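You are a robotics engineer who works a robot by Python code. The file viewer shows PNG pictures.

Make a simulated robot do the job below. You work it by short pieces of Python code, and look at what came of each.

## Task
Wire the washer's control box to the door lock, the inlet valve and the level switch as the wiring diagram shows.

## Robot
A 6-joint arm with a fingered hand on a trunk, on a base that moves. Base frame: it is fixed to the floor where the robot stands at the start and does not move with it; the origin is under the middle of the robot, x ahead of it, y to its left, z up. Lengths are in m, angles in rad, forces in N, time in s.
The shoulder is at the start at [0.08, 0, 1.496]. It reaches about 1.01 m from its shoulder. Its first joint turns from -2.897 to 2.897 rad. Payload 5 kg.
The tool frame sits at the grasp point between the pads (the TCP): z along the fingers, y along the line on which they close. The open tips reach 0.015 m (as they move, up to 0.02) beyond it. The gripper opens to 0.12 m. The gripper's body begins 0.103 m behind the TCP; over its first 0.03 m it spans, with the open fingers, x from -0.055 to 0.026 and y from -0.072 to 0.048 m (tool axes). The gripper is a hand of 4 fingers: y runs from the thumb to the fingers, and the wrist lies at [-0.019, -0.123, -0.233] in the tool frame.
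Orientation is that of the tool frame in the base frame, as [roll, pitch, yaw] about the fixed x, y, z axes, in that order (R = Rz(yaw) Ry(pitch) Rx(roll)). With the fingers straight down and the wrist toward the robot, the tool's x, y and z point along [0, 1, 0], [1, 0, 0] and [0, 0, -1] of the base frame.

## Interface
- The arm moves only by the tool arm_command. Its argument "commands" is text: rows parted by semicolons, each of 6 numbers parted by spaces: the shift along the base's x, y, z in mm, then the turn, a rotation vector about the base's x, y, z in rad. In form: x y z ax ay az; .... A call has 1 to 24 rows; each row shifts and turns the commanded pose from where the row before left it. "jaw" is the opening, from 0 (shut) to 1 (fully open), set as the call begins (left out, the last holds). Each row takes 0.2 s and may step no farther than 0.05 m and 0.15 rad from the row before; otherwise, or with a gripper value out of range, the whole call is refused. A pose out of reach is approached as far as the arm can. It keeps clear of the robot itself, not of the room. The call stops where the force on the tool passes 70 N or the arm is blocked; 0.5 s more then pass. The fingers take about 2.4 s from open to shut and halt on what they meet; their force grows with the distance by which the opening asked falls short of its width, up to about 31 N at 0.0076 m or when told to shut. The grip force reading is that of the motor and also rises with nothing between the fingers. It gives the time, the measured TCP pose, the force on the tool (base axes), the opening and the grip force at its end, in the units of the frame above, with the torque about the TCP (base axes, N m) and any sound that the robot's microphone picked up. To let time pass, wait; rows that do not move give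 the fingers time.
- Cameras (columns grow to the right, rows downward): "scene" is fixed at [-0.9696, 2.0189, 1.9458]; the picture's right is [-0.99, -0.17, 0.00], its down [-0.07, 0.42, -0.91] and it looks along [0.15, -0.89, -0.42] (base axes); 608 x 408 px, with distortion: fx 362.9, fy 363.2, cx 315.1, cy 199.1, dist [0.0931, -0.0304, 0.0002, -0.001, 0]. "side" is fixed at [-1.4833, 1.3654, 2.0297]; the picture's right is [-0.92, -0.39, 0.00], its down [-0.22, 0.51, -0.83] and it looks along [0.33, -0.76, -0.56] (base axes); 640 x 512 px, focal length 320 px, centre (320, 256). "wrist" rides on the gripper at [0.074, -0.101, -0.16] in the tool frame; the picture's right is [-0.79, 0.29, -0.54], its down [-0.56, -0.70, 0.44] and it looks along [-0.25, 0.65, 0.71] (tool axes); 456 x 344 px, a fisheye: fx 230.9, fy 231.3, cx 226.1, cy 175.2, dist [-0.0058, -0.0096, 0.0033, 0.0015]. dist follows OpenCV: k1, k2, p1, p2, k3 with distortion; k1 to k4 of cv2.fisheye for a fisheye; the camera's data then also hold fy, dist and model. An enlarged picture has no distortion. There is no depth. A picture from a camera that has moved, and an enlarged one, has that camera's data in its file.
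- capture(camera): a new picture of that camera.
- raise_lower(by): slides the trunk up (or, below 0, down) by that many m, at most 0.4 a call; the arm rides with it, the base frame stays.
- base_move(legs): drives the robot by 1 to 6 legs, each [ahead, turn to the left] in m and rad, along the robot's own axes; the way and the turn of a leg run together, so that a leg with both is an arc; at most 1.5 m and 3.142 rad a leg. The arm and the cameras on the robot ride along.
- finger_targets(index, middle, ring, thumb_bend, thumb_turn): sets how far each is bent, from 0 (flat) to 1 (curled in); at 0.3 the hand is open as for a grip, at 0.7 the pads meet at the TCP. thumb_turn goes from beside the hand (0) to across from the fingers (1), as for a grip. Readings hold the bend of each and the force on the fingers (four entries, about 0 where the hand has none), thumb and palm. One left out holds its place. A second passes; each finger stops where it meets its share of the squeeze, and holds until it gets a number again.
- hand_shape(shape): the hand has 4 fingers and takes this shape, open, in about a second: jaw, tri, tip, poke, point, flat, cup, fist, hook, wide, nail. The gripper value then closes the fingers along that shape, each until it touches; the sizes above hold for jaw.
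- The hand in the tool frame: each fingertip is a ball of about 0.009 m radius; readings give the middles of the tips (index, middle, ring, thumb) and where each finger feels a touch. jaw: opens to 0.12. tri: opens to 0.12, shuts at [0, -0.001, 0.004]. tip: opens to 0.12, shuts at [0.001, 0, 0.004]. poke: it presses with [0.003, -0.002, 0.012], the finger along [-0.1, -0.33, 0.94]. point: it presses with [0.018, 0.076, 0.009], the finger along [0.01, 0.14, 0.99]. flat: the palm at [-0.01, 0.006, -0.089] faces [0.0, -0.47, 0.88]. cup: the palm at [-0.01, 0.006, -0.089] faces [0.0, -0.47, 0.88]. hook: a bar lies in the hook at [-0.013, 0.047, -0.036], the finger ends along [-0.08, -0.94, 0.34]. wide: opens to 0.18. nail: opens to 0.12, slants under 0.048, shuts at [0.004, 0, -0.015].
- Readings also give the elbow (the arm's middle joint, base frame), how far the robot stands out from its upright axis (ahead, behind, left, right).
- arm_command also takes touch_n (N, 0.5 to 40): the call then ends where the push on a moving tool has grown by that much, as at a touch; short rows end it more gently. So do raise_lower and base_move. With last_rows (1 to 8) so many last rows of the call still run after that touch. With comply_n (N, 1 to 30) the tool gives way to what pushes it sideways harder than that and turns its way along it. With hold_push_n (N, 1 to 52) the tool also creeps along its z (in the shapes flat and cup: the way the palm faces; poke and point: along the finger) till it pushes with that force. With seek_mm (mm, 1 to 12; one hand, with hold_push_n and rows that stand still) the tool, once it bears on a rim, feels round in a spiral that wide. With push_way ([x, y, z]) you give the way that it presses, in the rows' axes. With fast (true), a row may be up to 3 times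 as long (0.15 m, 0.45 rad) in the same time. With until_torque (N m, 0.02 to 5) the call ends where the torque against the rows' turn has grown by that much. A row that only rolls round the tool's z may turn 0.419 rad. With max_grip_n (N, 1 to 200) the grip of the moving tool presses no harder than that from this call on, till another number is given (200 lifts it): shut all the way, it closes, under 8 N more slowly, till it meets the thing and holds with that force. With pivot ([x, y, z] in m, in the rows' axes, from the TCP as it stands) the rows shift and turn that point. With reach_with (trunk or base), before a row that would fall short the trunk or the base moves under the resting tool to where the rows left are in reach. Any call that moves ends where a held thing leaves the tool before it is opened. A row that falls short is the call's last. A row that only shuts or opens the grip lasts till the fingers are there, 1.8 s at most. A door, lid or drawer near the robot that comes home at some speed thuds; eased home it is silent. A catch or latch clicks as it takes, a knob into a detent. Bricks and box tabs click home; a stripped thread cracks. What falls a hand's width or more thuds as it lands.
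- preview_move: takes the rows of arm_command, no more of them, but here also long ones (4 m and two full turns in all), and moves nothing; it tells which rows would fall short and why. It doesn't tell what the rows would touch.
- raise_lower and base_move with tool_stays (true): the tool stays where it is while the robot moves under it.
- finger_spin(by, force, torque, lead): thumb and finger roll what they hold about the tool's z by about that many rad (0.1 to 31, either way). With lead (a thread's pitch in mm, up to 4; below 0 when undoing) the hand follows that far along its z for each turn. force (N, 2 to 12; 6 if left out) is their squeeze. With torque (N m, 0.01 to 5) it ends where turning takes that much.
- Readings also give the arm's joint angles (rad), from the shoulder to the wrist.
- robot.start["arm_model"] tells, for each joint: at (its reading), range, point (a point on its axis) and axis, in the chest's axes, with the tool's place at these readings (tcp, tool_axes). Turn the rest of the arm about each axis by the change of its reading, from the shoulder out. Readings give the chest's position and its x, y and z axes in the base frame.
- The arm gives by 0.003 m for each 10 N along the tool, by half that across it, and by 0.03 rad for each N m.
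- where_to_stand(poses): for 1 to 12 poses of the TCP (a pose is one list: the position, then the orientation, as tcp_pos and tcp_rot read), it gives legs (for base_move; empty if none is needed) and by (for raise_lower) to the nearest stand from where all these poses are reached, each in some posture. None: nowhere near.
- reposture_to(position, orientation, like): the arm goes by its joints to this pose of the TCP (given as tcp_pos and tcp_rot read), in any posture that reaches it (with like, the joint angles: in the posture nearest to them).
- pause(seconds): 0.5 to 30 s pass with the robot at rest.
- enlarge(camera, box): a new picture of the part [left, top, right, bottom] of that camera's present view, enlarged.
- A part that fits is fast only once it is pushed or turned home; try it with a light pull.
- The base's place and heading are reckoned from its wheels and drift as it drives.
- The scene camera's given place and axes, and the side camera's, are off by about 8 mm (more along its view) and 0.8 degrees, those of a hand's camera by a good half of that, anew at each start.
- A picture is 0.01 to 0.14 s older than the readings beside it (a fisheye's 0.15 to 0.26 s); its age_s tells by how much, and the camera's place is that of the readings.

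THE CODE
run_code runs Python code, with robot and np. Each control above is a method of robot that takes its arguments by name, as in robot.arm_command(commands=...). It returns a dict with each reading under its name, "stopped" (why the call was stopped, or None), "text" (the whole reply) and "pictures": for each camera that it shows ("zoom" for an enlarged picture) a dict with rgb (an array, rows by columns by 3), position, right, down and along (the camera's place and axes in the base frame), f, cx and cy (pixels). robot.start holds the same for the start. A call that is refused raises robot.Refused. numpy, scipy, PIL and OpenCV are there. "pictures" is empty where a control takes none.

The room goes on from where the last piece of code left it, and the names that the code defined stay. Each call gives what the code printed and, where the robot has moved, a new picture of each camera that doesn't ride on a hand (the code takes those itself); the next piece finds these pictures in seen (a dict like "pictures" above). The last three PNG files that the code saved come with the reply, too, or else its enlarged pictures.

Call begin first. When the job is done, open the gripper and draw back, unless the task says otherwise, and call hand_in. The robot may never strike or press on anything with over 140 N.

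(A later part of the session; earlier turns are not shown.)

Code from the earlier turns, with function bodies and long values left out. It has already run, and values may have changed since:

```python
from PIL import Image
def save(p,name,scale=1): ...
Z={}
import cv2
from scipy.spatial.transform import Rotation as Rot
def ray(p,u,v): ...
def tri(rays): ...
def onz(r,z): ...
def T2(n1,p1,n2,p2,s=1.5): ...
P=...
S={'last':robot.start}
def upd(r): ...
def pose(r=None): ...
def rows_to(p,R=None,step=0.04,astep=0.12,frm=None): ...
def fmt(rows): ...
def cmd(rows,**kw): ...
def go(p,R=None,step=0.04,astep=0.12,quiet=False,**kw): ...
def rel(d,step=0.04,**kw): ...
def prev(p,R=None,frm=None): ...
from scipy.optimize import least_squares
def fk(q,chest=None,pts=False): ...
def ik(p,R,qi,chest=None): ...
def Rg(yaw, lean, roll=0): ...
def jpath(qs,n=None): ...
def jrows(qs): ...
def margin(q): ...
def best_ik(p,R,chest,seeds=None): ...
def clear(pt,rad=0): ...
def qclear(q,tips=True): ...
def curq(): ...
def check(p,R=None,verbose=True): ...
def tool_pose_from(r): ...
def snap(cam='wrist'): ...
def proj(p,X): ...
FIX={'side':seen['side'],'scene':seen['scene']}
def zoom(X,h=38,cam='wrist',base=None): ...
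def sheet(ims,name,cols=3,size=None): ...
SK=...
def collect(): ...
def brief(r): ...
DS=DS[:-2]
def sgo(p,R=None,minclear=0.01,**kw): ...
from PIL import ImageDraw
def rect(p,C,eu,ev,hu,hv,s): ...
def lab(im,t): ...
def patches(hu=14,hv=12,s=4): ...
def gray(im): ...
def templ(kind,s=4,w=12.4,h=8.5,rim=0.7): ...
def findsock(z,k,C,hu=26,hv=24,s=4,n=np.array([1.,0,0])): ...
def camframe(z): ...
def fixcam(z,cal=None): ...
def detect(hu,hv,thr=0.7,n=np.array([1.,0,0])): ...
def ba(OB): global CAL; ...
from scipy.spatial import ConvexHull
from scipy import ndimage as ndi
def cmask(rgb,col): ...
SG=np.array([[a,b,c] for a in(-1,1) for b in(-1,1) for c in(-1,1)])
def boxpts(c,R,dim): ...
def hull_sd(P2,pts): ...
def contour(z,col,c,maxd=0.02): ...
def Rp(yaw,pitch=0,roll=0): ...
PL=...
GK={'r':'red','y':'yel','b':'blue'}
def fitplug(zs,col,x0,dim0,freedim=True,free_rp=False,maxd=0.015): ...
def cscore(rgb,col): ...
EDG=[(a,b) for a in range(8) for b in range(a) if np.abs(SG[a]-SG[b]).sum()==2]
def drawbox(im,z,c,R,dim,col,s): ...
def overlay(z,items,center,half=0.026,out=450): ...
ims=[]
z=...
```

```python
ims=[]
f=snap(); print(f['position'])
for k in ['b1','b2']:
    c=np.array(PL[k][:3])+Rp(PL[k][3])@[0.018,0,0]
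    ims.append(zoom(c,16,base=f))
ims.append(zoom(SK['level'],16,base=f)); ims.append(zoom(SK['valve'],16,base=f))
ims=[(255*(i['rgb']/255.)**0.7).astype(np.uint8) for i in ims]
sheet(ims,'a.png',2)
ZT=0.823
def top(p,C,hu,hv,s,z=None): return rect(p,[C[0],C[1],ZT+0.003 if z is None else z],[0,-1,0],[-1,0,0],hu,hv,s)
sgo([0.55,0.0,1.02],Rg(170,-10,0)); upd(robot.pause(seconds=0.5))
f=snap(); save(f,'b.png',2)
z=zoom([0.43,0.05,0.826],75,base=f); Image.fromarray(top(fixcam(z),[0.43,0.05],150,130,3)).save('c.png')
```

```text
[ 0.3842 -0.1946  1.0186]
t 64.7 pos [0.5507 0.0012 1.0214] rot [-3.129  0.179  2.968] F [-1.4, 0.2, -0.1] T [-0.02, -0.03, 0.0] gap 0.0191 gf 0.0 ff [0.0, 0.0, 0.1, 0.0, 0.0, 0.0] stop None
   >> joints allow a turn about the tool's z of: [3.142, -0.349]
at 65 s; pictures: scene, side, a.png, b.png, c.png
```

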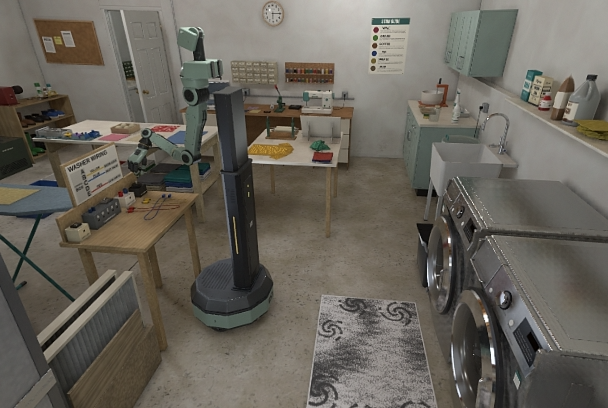

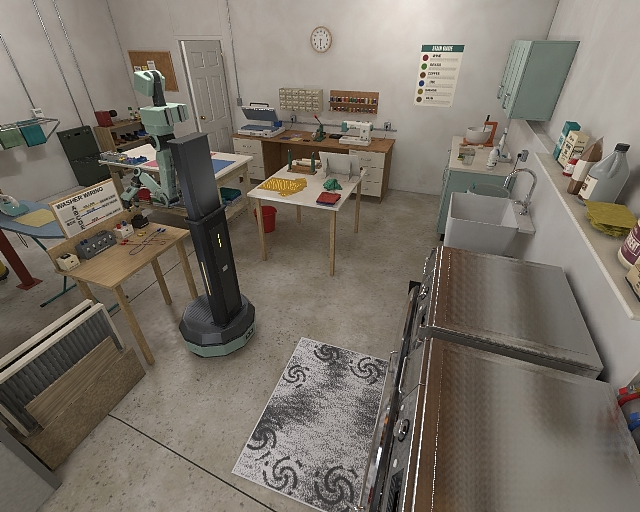

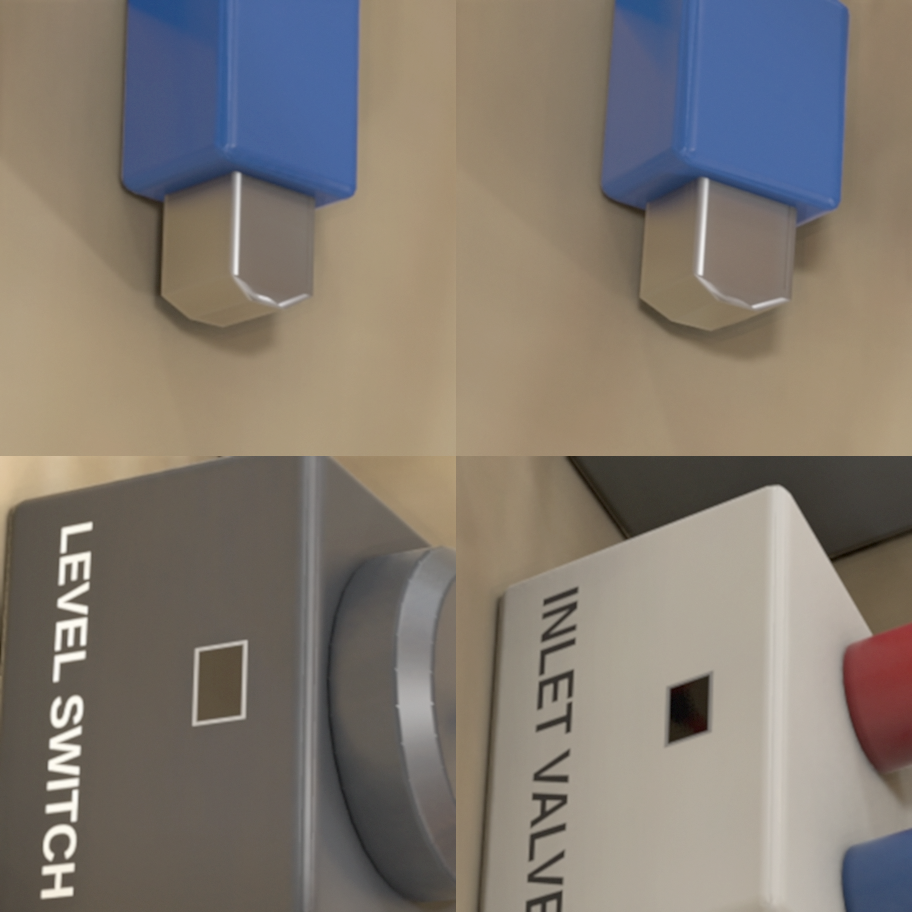

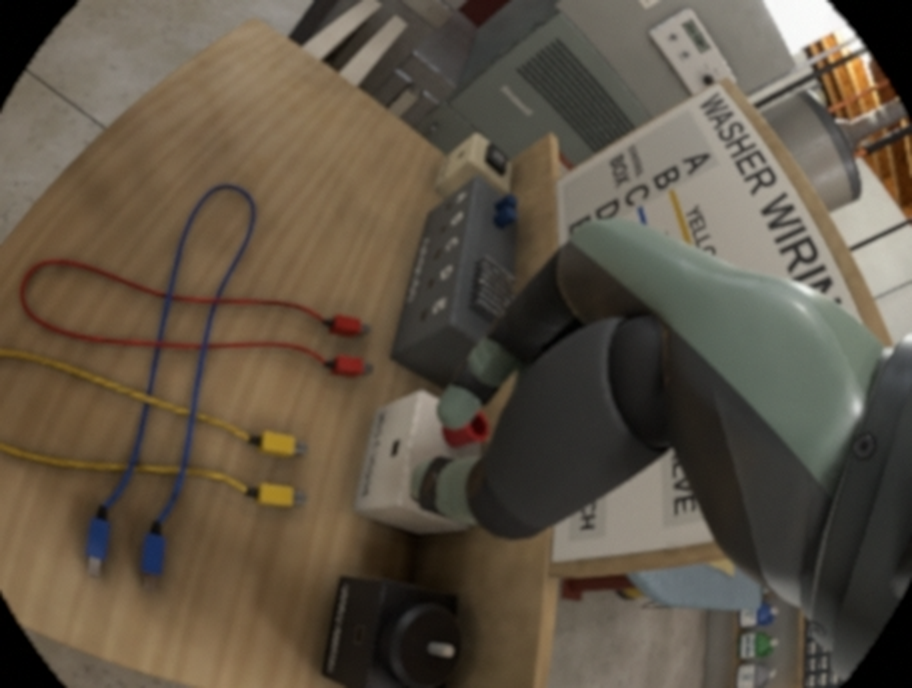

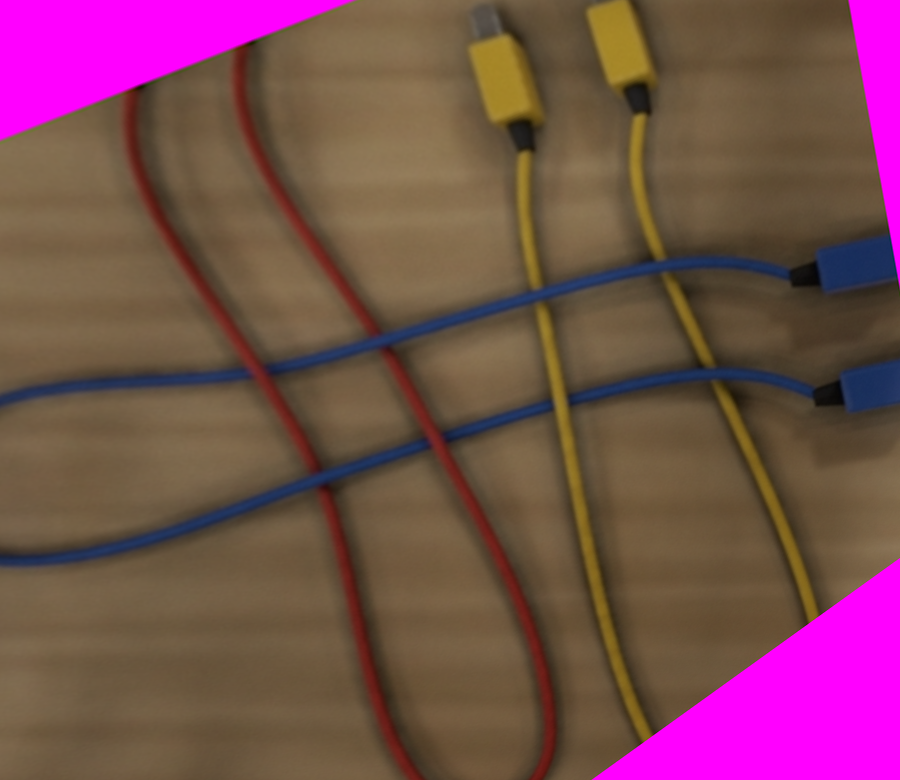

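```python
sgo([0.5,0.33,0.96],Rg(150,-15,0))
def fixzoom(X,h=18):
    return [zoom(np.array(X)+FO[c],h,c) for c in ['side','scene']]
FO={'side':np.array([0,0,0.0]),'scene':np.array([0,0,0.0])}
# correct the fixed cameras' orientation with the socket positions
FR={}
for cam,idx in [('side',0),('scene',1)]:
    A=[];B=[]
    for k in SK:
        n,uv=P[k][idx]; o,d=ray(Z[n],uv[0]/1.5,uv[1]/1.5); A.append(d); v=SK[k]-o; B.append(v/np.linalg.norm(v))
    FR[cam],rs=Rot.align_vectors(B,A); print(cam,FR[cam].as_rotvec(),(np.linalg.norm(FR[cam].apply(A)-B,axis=1)*2400).round(1))
def fixf(z,cam):
    q=dict(z)
    for k in ['right','down','along']: q[k]=FR[cam].apply(np.array(z[k]))
    return q
def fz(X,h=20):
    out=[]
    for cam in ['side','scene']:
        z=zoom(X,h,cam,base=fixf(FIX[cam],cam)); out.append(fixf(z,cam))
    return out
ims=fz(pose()[0]+[0,0,0.03],24)
r=upd(robot.hand_shape(shape='poke')); r=upd(robot.pause(seconds=1)); print(r['fingertips'],r['bend'])
ims+=fz(pose()[0]+[0,0,0.03],24)
sheet(ims,'a.png',2); save(snap(),'b.png',2)
```

```text
t 67.6 pos [0.5018 0.3285 0.9593] rot [3.139 0.264 2.62 ] F [0.3, 0.3, 0.5] T [0.02, -0.02, -0.02] gap 0.0191 gf 0.0 ff [0.0, 0.0, 0.1, 0.1, 0.0, 0.1] stop None
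   >> joints allow a turn about the tool's z of: [3.142, -2.793]
side [0.0065 0.0017 0.0059] [1.  0.9 0.3 0.3 0.3 0.5 0.9 1.2]
scene [0.0124 0.0106 0.0059] [0.6 0.4 0.2 0.4 0.1 0.3 0.9 0.5]
[[0.0035, 0.0012, 0.004], [-0.0124, -0.0045, -0.0561], [-0.033, -0.0082, -0.0655], [0.0082, -0.0039, -0.0487]] [0.71, 0.93, 0.95, 1.0, 1.0]
at 70 s; pictures: scene, side, a.png, b.png
```

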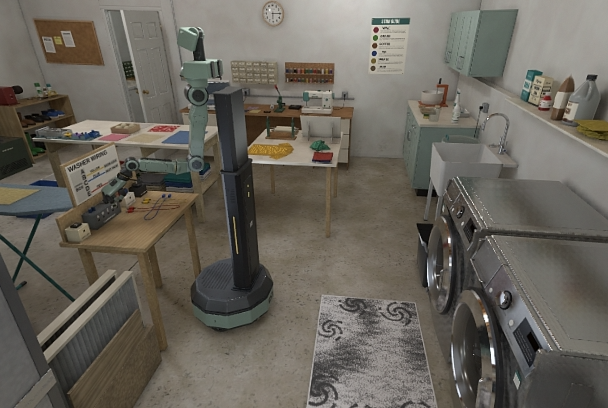

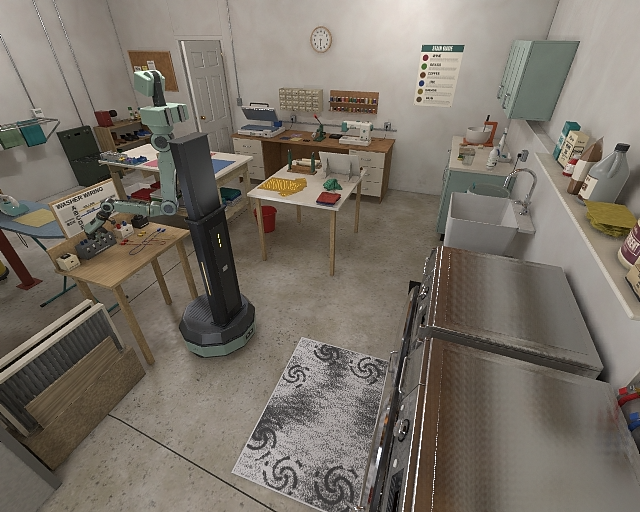

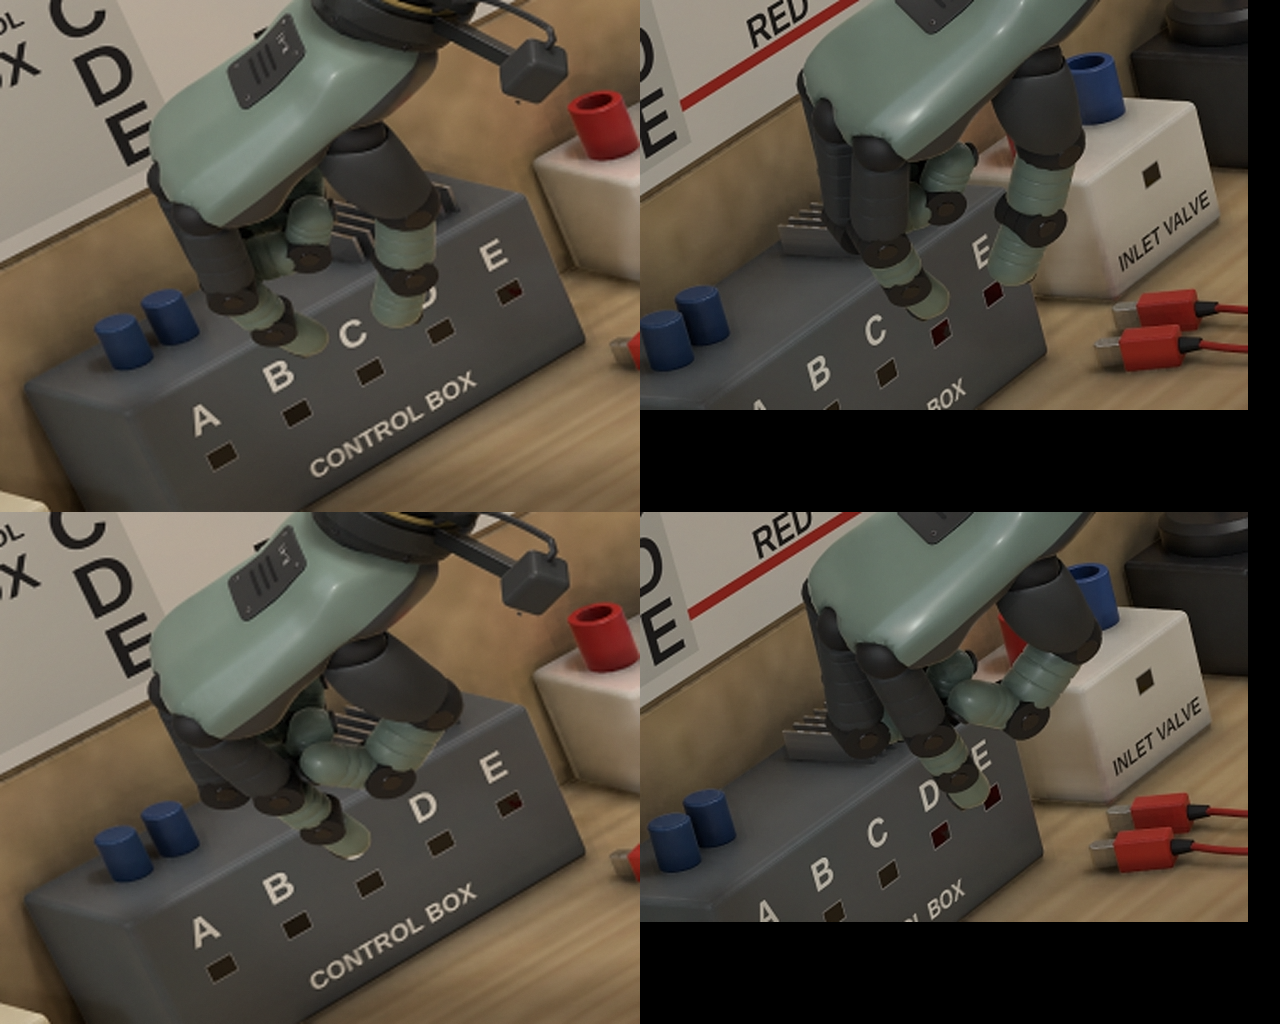

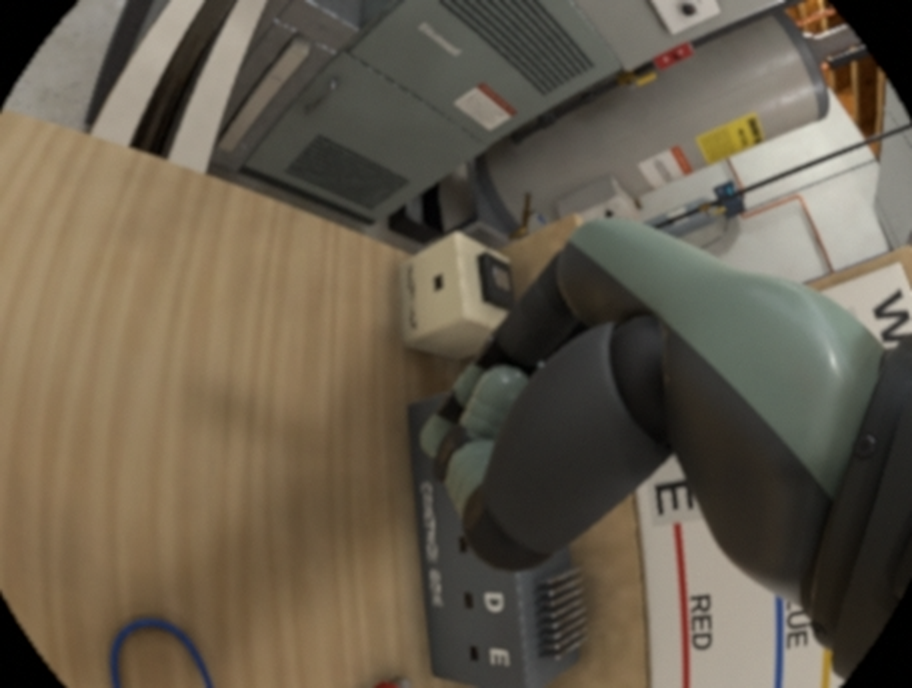

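```python
def brief(r):
    print('t',r.get('time'),'pos',np.array(r['tcp_pos']),'rot',np.array(r['tcp_rot']),'F',r['force'],'T',r['ft_torque'],'gap',r['finger_gap'],'gf',r['grasp_force'],'ff',r['finger forces'],'stop',r['stopped'])
    ex=[l for l in r['text'].split('\n') if l.split(':')[0] not in ('time','tcp_pos','tcp_rot','force','ft_torque','finger_gap','grasp_force','shape','bend','finger forces','fingertips','joint angles','elbow','trunk travel left (down, up)','robot x, y, heading','stands out','chest position','chest axes',"joints allow a turn about the tool's z of")]
    if ex: print('   >>',' | '.join(ex))
def tips(r=None):
    r=r or S['last']; p,R=pose(r); return np.array(r['fingertips'])@R.T+p
sgo([0.52,0.3,0.95],Rg(85,0,0))
sgo([0.53,0.26,0.93],Rg(23,15,0))
sgo([0.53,0.26,0.86])
r=rel([0,0,-0.035],step=0.002,touch_n=2); print(tips()[0])
r=upd(robot.pause(seconds=1)); brief(r); print(tips()[0],r['fingertips'][0])
```

```text
t 72.6 pos [0.5174 0.2996 0.949 ] rot [ 3.137 -0.005  1.481] F [0.6, -0.1, -0.7] T [-0.01, -0.04, 0.02] gap 0.0 gf 0.1 ff [0.1, 0.0, 0.0, 0.0, 0.0, 0.0] stop None
t 75.2 pos [0.5297 0.2597 0.9316] rot [-3.14  -0.258  0.396] F [-0.2, -0.7, 0.5] T [-0.01, 0.02, 0.01] gap 0.0 gf 0.0 ff [0.0, 0.0, 0.0, 0.0, 0.0, 0.1] stop None
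t 75.9 pos [0.5319 0.2598 0.857 ] rot [ 3.14  -0.257  0.399] F [-0.5, 1.0, -0.5] T [-0.03, 0.03, 0.01] gap 0.0 gf 0.1 ff [0.0, 0.0, 0.0, 0.1, 0.0, 0.1] stop None
t 79.7 pos [0.5307 0.2601 0.8331] rot [-3.14  -0.259  0.398] F [0.4, -0.7, 2.2] T [-0.03, -0.01, 0.04] gap 0.0 gf 0.0 ff [2.5, 0.1, 0.0, 0.1, 0.0, 0.0] stop stopped in row 16: the force on the tool changed by as much as was asked; the commanded pose now lies on the row's line, as far along as the tool got
   >> touch: [[-0.0028, 0.0041, 0.0133], -, -, -] | stopped in row 16: the force on the tool changed by as much as was asked; the commanded pose now lies on the row's line, as far along as the tool got
[0.5352 0.2613 0.8309]
t 80.7 pos [0.5306 0.2602 0.8326] rot [-3.14  -0.259  0.398] F [-0.8, -0.4, 1.5] T [-0.02, -0.02, 0.0] gap 0.0 gf 0.2 ff [1.4, 0.0, 0.1, 0.0, 0.1, 0.1] stop None
   >> mean force: [-0.23, -0.2, 2.6] | touch: [[-0.0027, 0.0041, 0.0116], -, -, -]
[0.5351 0.2617 0.8295] [0.0038, 0.0004, 0.0042]
at 81 s; pictures: scene, side
```

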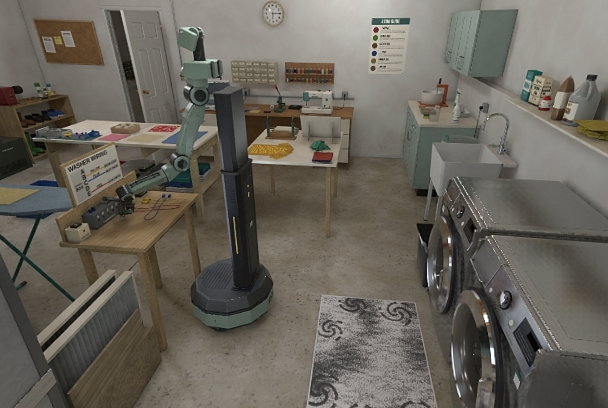

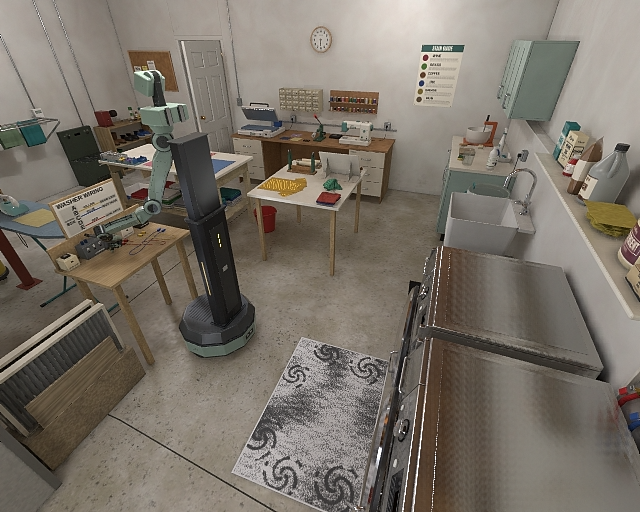

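```python
ZT=0.8225
Z0=np.zeros(6)
def settle(n=2,**kw): return cmd([Z0]*n,**kw)
def fine(p,R=None,tol=0.0008,it=2,**kw):
    R=pose()[1] if R is None else R
    for i in range(it+1):
        rows=rows_to(p,R,0.03,0.1)
        r=cmd(rows+[Z0,Z0],**kw)
        if r['stopped']: break
        pp,RR=pose()
        if np.linalg.norm(pp-p)<tol and np.linalg.norm(Rot.from_matrix(RR@R.T).as_rotvec())<0.008: break
    brief(r); return r
POKE=np.array([0.0035,0.0008,0.004])
rel([0,0,0.04])
c=np.array(PL['r1'][:3]); Rr=Rp(PL['r1'][3]); left=Rr[:,1]
R=Rg(PL['r1'][3],15)
ball=c+0.002*left; ball[2]=ZT+0.0165+0.009
sgo(ball-R@POKE+[0,0,0.02],R,minclear=-0.02)
fine(ball-R@POKE+[0,0,0.006],R)
r=rel([0,0,-0.010],step=0.001,touch_n=1.5); print(tips()[0],ball)
ims=[zoom(c,25)]+fz(c,12); sheet(ims,'a.png',3,456)
```

```text
t 81.4 pos [0.5314 0.2606 0.8713] rot [-3.138 -0.258  0.397] F [-0.3, 0.0, -0.4] T [0.02, 0.02, 0.01] gap 0.0 gf 0.1 ff [0.0, 0.0, 0.0, 0.0, 0.1, 0.0] stop None
t 82.5 pos [0.5456 0.161  0.8707] rot [ 3.139 -0.26   0.42 ] F [0.1, -0.9, 0.1] T [-0.01, 0.02, 0.02] gap 0.0 gf 0.1 ff [0.1, 0.0, 0.0, 0.1, 0.0, 0.0] stop None
t 84.8 pos [0.5442 0.1635 0.8568] rot [ 3.138 -0.266  0.407] F [-0.2, 0.9, 0.0] T [0.02, 0.0, 0.01] gap 0.0 gf 0.0 ff [0.1, 0.0, 0.1, 0.0, 0.0, 0.0] stop None
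   >> mean force: [0.28, 0.27, 0.11]
t 87.2 pos [0.5427 0.1639 0.851 ] rot [ 3.138 -0.266  0.407] F [1.4, 0.2, -0.2] T [0.02, 0.01, 0.01] gap 0.0 gf 0.0 ff [0.0, 0.0, 0.0, 0.0, 0.0, 0.0] stop stopped in row 9: the force on the tool changed by as much as was asked; the commanded pose now lies on the row's line, as far along as the tool got
   >> stopped in row 9: the force on the tool changed by as much as was asked; the commanded pose now lies on the row's line, as far along as the tool got
[0.5478 0.1651 0.8495] [0.5498 0.1637 0.848 ]
at 87 s; pictures: scene, side, a.png
```

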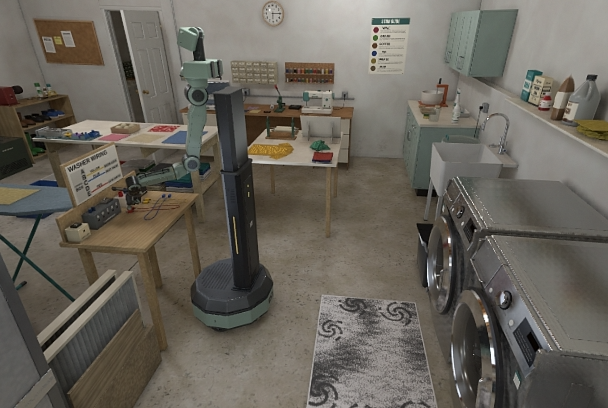

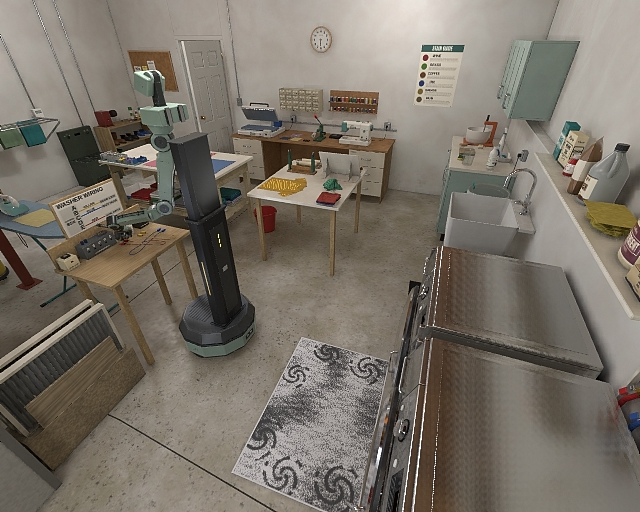

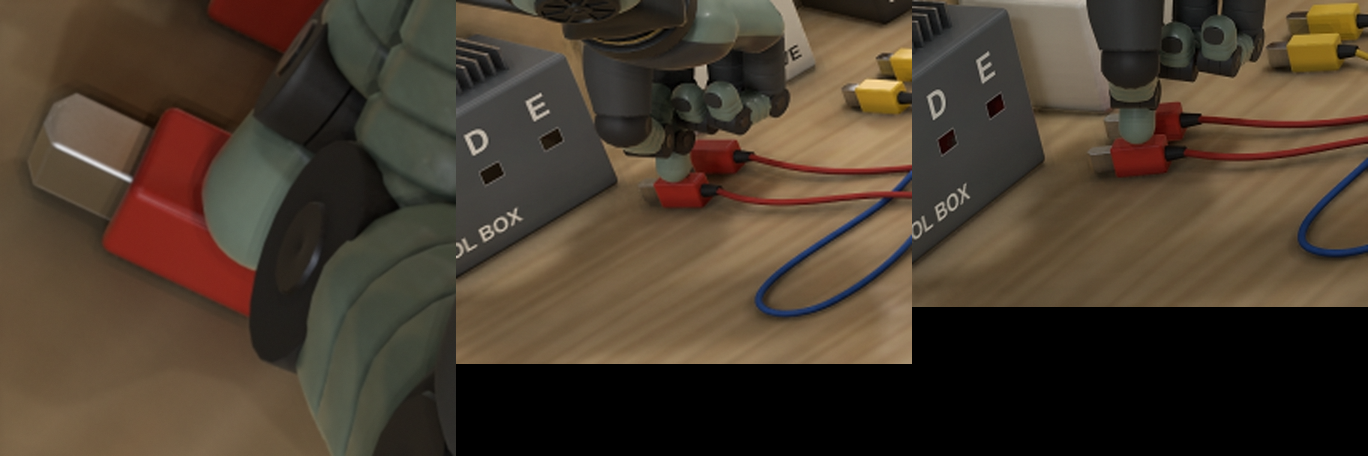

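```python
r=settle(5,hold_push_n=2.5,push_way=[0,0,-1]); brief(r); print(tips()[0])
r=cmd([np.r_[left*1.5,0,0,0]]*7+[Z0],hold_push_n=2.5,push_way=[0,0,-1]); brief(r); print(tips()[0])
ims=[zoom(c,25)]+fz(c,12); sheet(ims,'a.png',3,456)
```

```text
t 88.3 pos [0.5429 0.1641 0.851 ] rot [ 3.138 -0.268  0.407] F [-0.8, 0.2, 3.2] T [-0.03, 0.0, 0.02] gap 0.0 gf 0.2 ff [4.0, 0.1, 0.1, 0.0, 0.0, 0.0] stop None
   >> mean force: [-0.27, -0.05, 2.13] | touch: [[-0.0032, 0.0032, 0.0126], -, -, -]
[0.5475 0.1653 0.848 ]
t 90.3 pos [0.5386 0.1726 0.8489] rot [ 3.138 -0.266  0.407] F [-0.4, 0.0, 0.2] T [0.03, -0.02, 0.01] gap 0.0 gf 0.0 ff [0.0, 0.1, 0.0, 0.1, 0.0, 0.0] stop None
[0.5432 0.1738 0.8459]
at 90 s; pictures: scene, side, a.png
```

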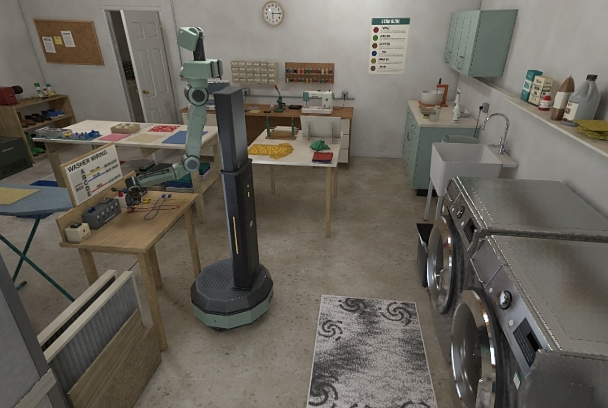

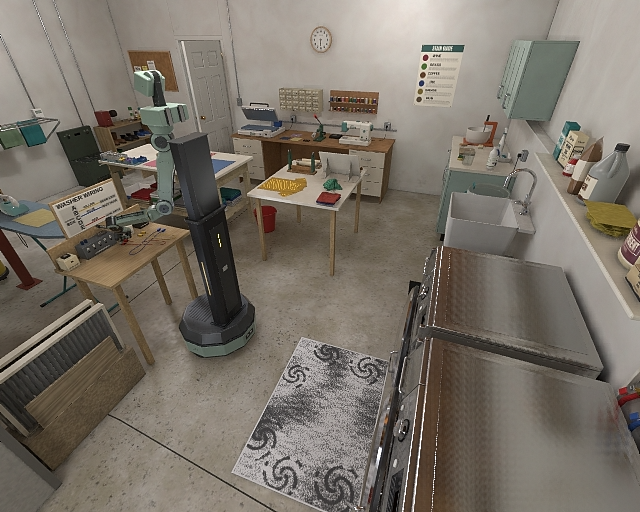

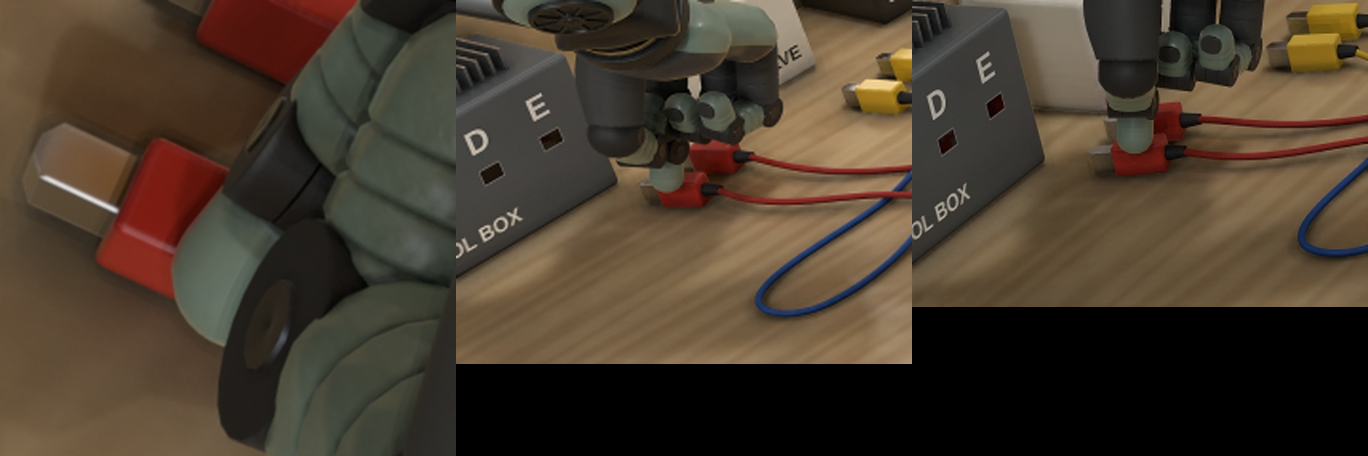

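```python
rel([0,0,0.008])
ball=c-0.0005*left; ball[2]=0.848
fine(ball-R@POKE+[0,0,0.004],R,tol=0.0006)
r=settle(10,hold_push_n=3,push_way=[0,0,-1]); brief(r); print((tips()[0]-c)@Rr)
ims=[zoom(c,25)]; im2=[fz(c,10)[1]]
for i in range(5):
    r=cmd([np.r_[left*1.0,0,0,0]]*3+[Z0,Z0]); brief(r); print((tips()[0]-c)@Rr,r['fingertips'][0])
    ims.append(zoom(c,25)); im2.append(fz(c,10)[1])
sheet(ims,'a.png',3,456); sheet(im2,'b.png',3,456)
```

```text
t 90.9 pos [0.5393 0.1724 0.8574] rot [ 3.14  -0.266  0.407] F [-0.7, -0.5, -0.1] T [0.0, -0.01, 0.01] gap 0.0 gf 0.1 ff [0.0, 0.0, 0.0, 0.1, 0.1, 0.0] stop None
t 93.0 pos [0.546  0.1616 0.8551] rot [ 3.141 -0.258  0.41 ] F [-0.4, 0.3, -0.3] T [0.01, 0.01, -0.01] gap 0.0 gf 0.0 ff [0.0, 0.0, 0.1, 0.1, 0.0, 0.1] stop None
   >> mean force: [0.12, 0.14, -0.21]
t 95.5 pos [0.5457 0.1598 0.8516] rot [ 3.139 -0.258  0.411] F [0.5, -0.9, 3.2] T [-0.03, 0.02, 0.0] gap 0.0 gf 0.0 ff [3.1, 0.0, 0.1, 0.1, 0.0, 0.1] stop None
   >> mean force: [-0.1, -0.04, 1.92] | touch: [[-0.003, 0.0039, 0.0127], -, -, -]
[-0.0007 -0.0006  0.0177]
t 96.9 pos [0.5457 0.1633 0.8503] rot [ 3.139 -0.259  0.411] F [0.8, 0.1, 3.1] T [-0.01, -0.03, -0.02] gap 0.0 gf 0.0 ff [3.7, 0.0, 0.0, 0.0, 0.0, 0.1] stop None
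   >> mean force: [0.5, -0.02, 3.26] | touch: [[-0.0028, 0.0021, 0.0124], -, -, -]
[0.0016 0.0045 0.0166] [0.0046, -0.0012, 0.0041]
t 98.4 pos [0.5452 0.1651 0.8514] rot [ 3.14  -0.261  0.407] F [0.7, -0.1, 5.3] T [0.01, 0.01, -0.05] gap 0.0 gf 0.0 ff [4.9, 0.0, 0.1, 0.1, 0.0, 0.0] stop None
   >> mean force: [0.42, -0.04, 5.43] | touch: [[-0.0034, 0.002, 0.012], -, -, -]
[0.001  0.0052 0.0188] [0.0041, 0.0, 0.0028]
t 100.2 pos [0.5411 0.1689 0.8487] rot [-3.141 -0.257  0.41 ] F [0.3, 0.1, 0.0] T [0.02, 0.04, 0.0] gap 0.0 gf 0.1 ff [0.0, 0.0, 0.1, 0.0, 0.0, 0.1] stop None
   >> mean force: [0.0, 0.07, 0.32]
[-0.0012  0.0107  0.0148] [0.0038, -0.0004, 0.0041]
t 101.3 pos [0.5424 0.1715 0.8502] rot [-3.141 -0.257  0.41 ] F [0.3, 0.0, 0.1] T [0.05, -0.03, -0.01] gap 0.0 gf 0.0 ff [0.1, 0.0, 0.0, 0.0, 0.0, 0.0] stop None
   >> mean force: [0.39, 0.0, 0.17]
[0.001  0.0126 0.0163] [0.0038, -0.0004, 0.0041]
t 102.4 pos [0.5401 0.1731 0.8493] rot [ 3.141 -0.257  0.41 ] F [-0.3, 0.5, 0.1] T [0.01, -0.03, -0.01] gap 0.0 gf 0.1 ff [0.0, 0.0, 0.0, 0.1, 0.0, 0.0] stop None
   >> mean force: [0.41, -0.2, -0.11]
[-0.0004  0.0149  0.0154] [0.0038, -0.0004, 0.0041]
at 102 s; pictures: scene, side, a.png, b.png
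```

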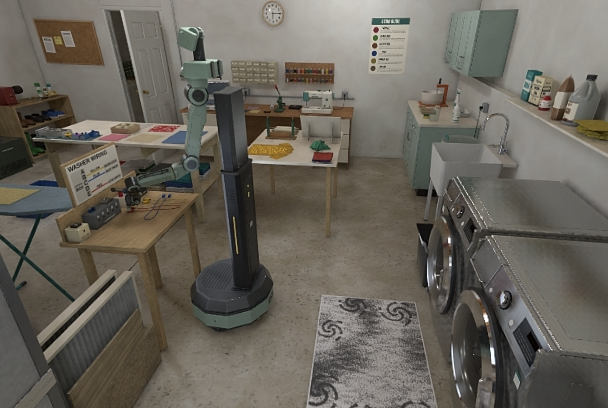

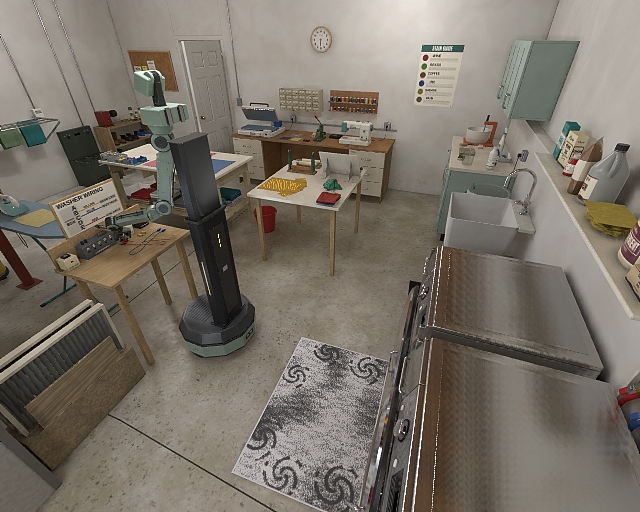

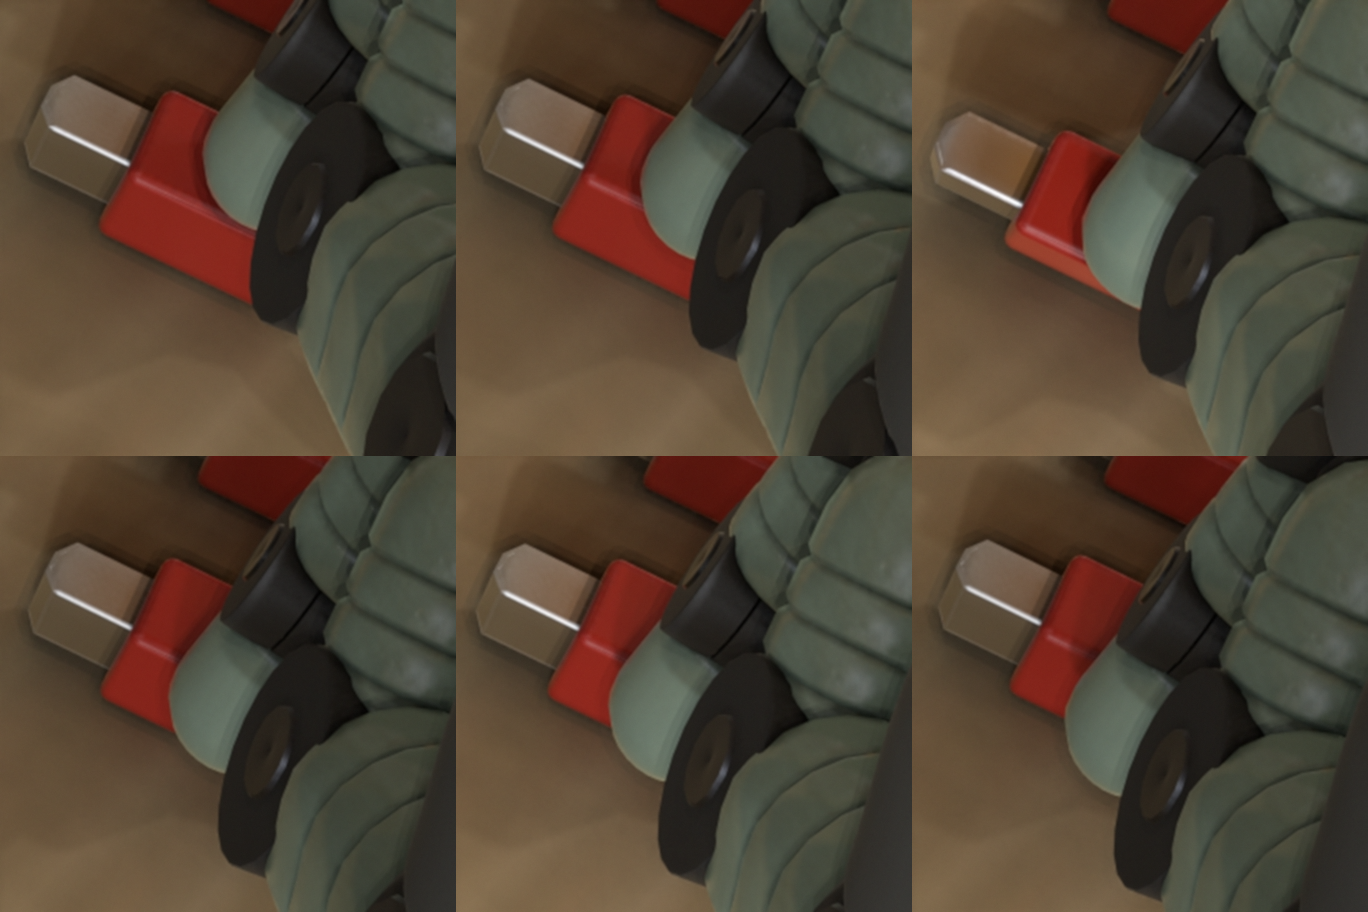

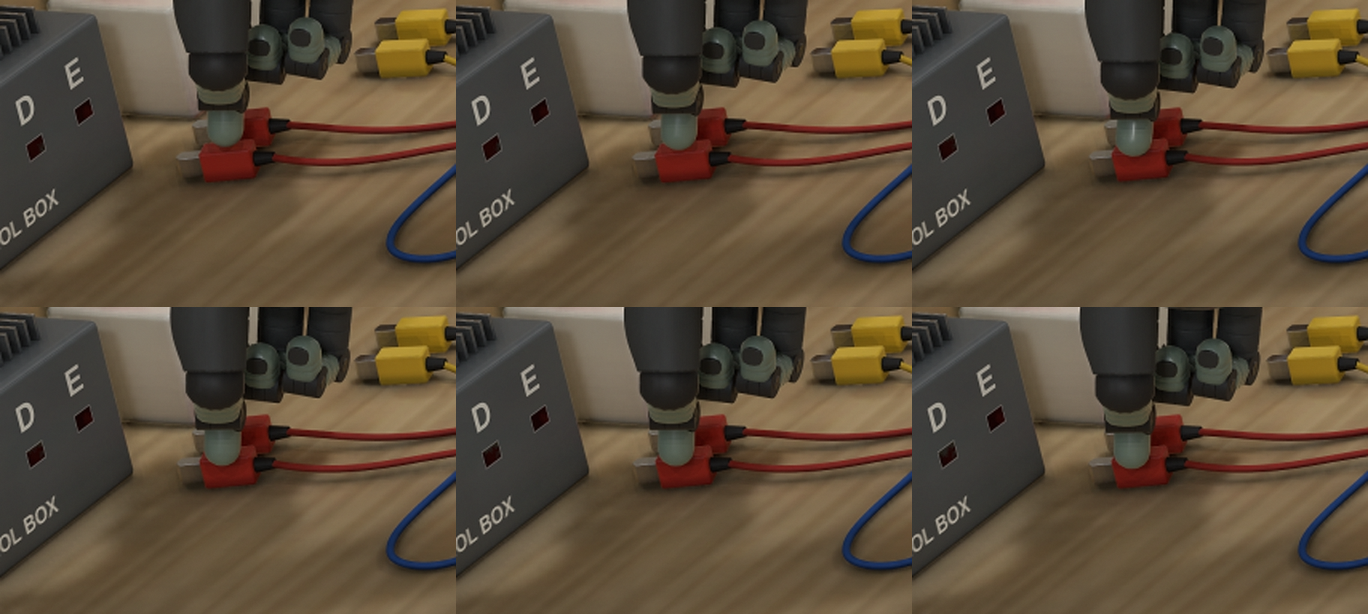

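```python
rel([0,0,0.03])
sgo([0.5,0.27,0.92],Rg(23,10))
ims=[]
for b in [0.3,0.2,0.12]:
    r=upd(robot.finger_targets(index=b)); r=upd(robot.pause(seconds=1)); print(b,r['bend'],r['fingertips'])
    ims.append(snap())
ims.append(zoom(tips()[0],50))
sheet(ims,'a.png',2)
sheet(fz(tips()[0]+[0,0.03,0.02],20),'b.png',2)
```

```text
t 103.2 pos [0.5401 0.173  0.8785] rot [-3.141 -0.257  0.41 ] F [0.3, -0.5, 0.0] T [0.01, 0.03, -0.03] gap 0.0 gf 0.0 ff [0.0, 0.1, 0.0, 0.1, 0.0, 0.0] stop None
t 104.3 pos [0.5026 0.2713 0.9224] rot [ 3.135 -0.181  0.4  ] F [0.9, -0.5, -0.9] T [0.0, -0.01, 0.01] gap 0.0 gf 0.1 ff [0.0, 0.1, 0.1, 0.1, 0.0, 0.0] stop None
0.3 [0.32, 0.93, 0.95, 1.0, 1.0] [[0.0067, 0.0635, 0.0054], [-0.0124, -0.0045, -0.0561], [-0.033, -0.0082, -0.0655], [0.0082, -0.0039, -0.0487]]
0.2 [0.2, 0.93, 0.95, 1.0, 1.0] [[0.0098, 0.0861, -0.0047], [-0.0124, -0.0045, -0.0561], [-0.033, -0.0082, -0.0655], [0.0082, -0.0039, -0.0487]]
0.12 [0.11, 0.93, 0.95, 1.0, 1.0] [[0.0118, 0.0988, -0.0138], [-0.0124, -0.0045, -0.0561], [-0.033, -0.0082, -0.0655], [0.0082, -0.0039, -0.0487]]
at 111 s; pictures: scene, side, a.png, b.png
```

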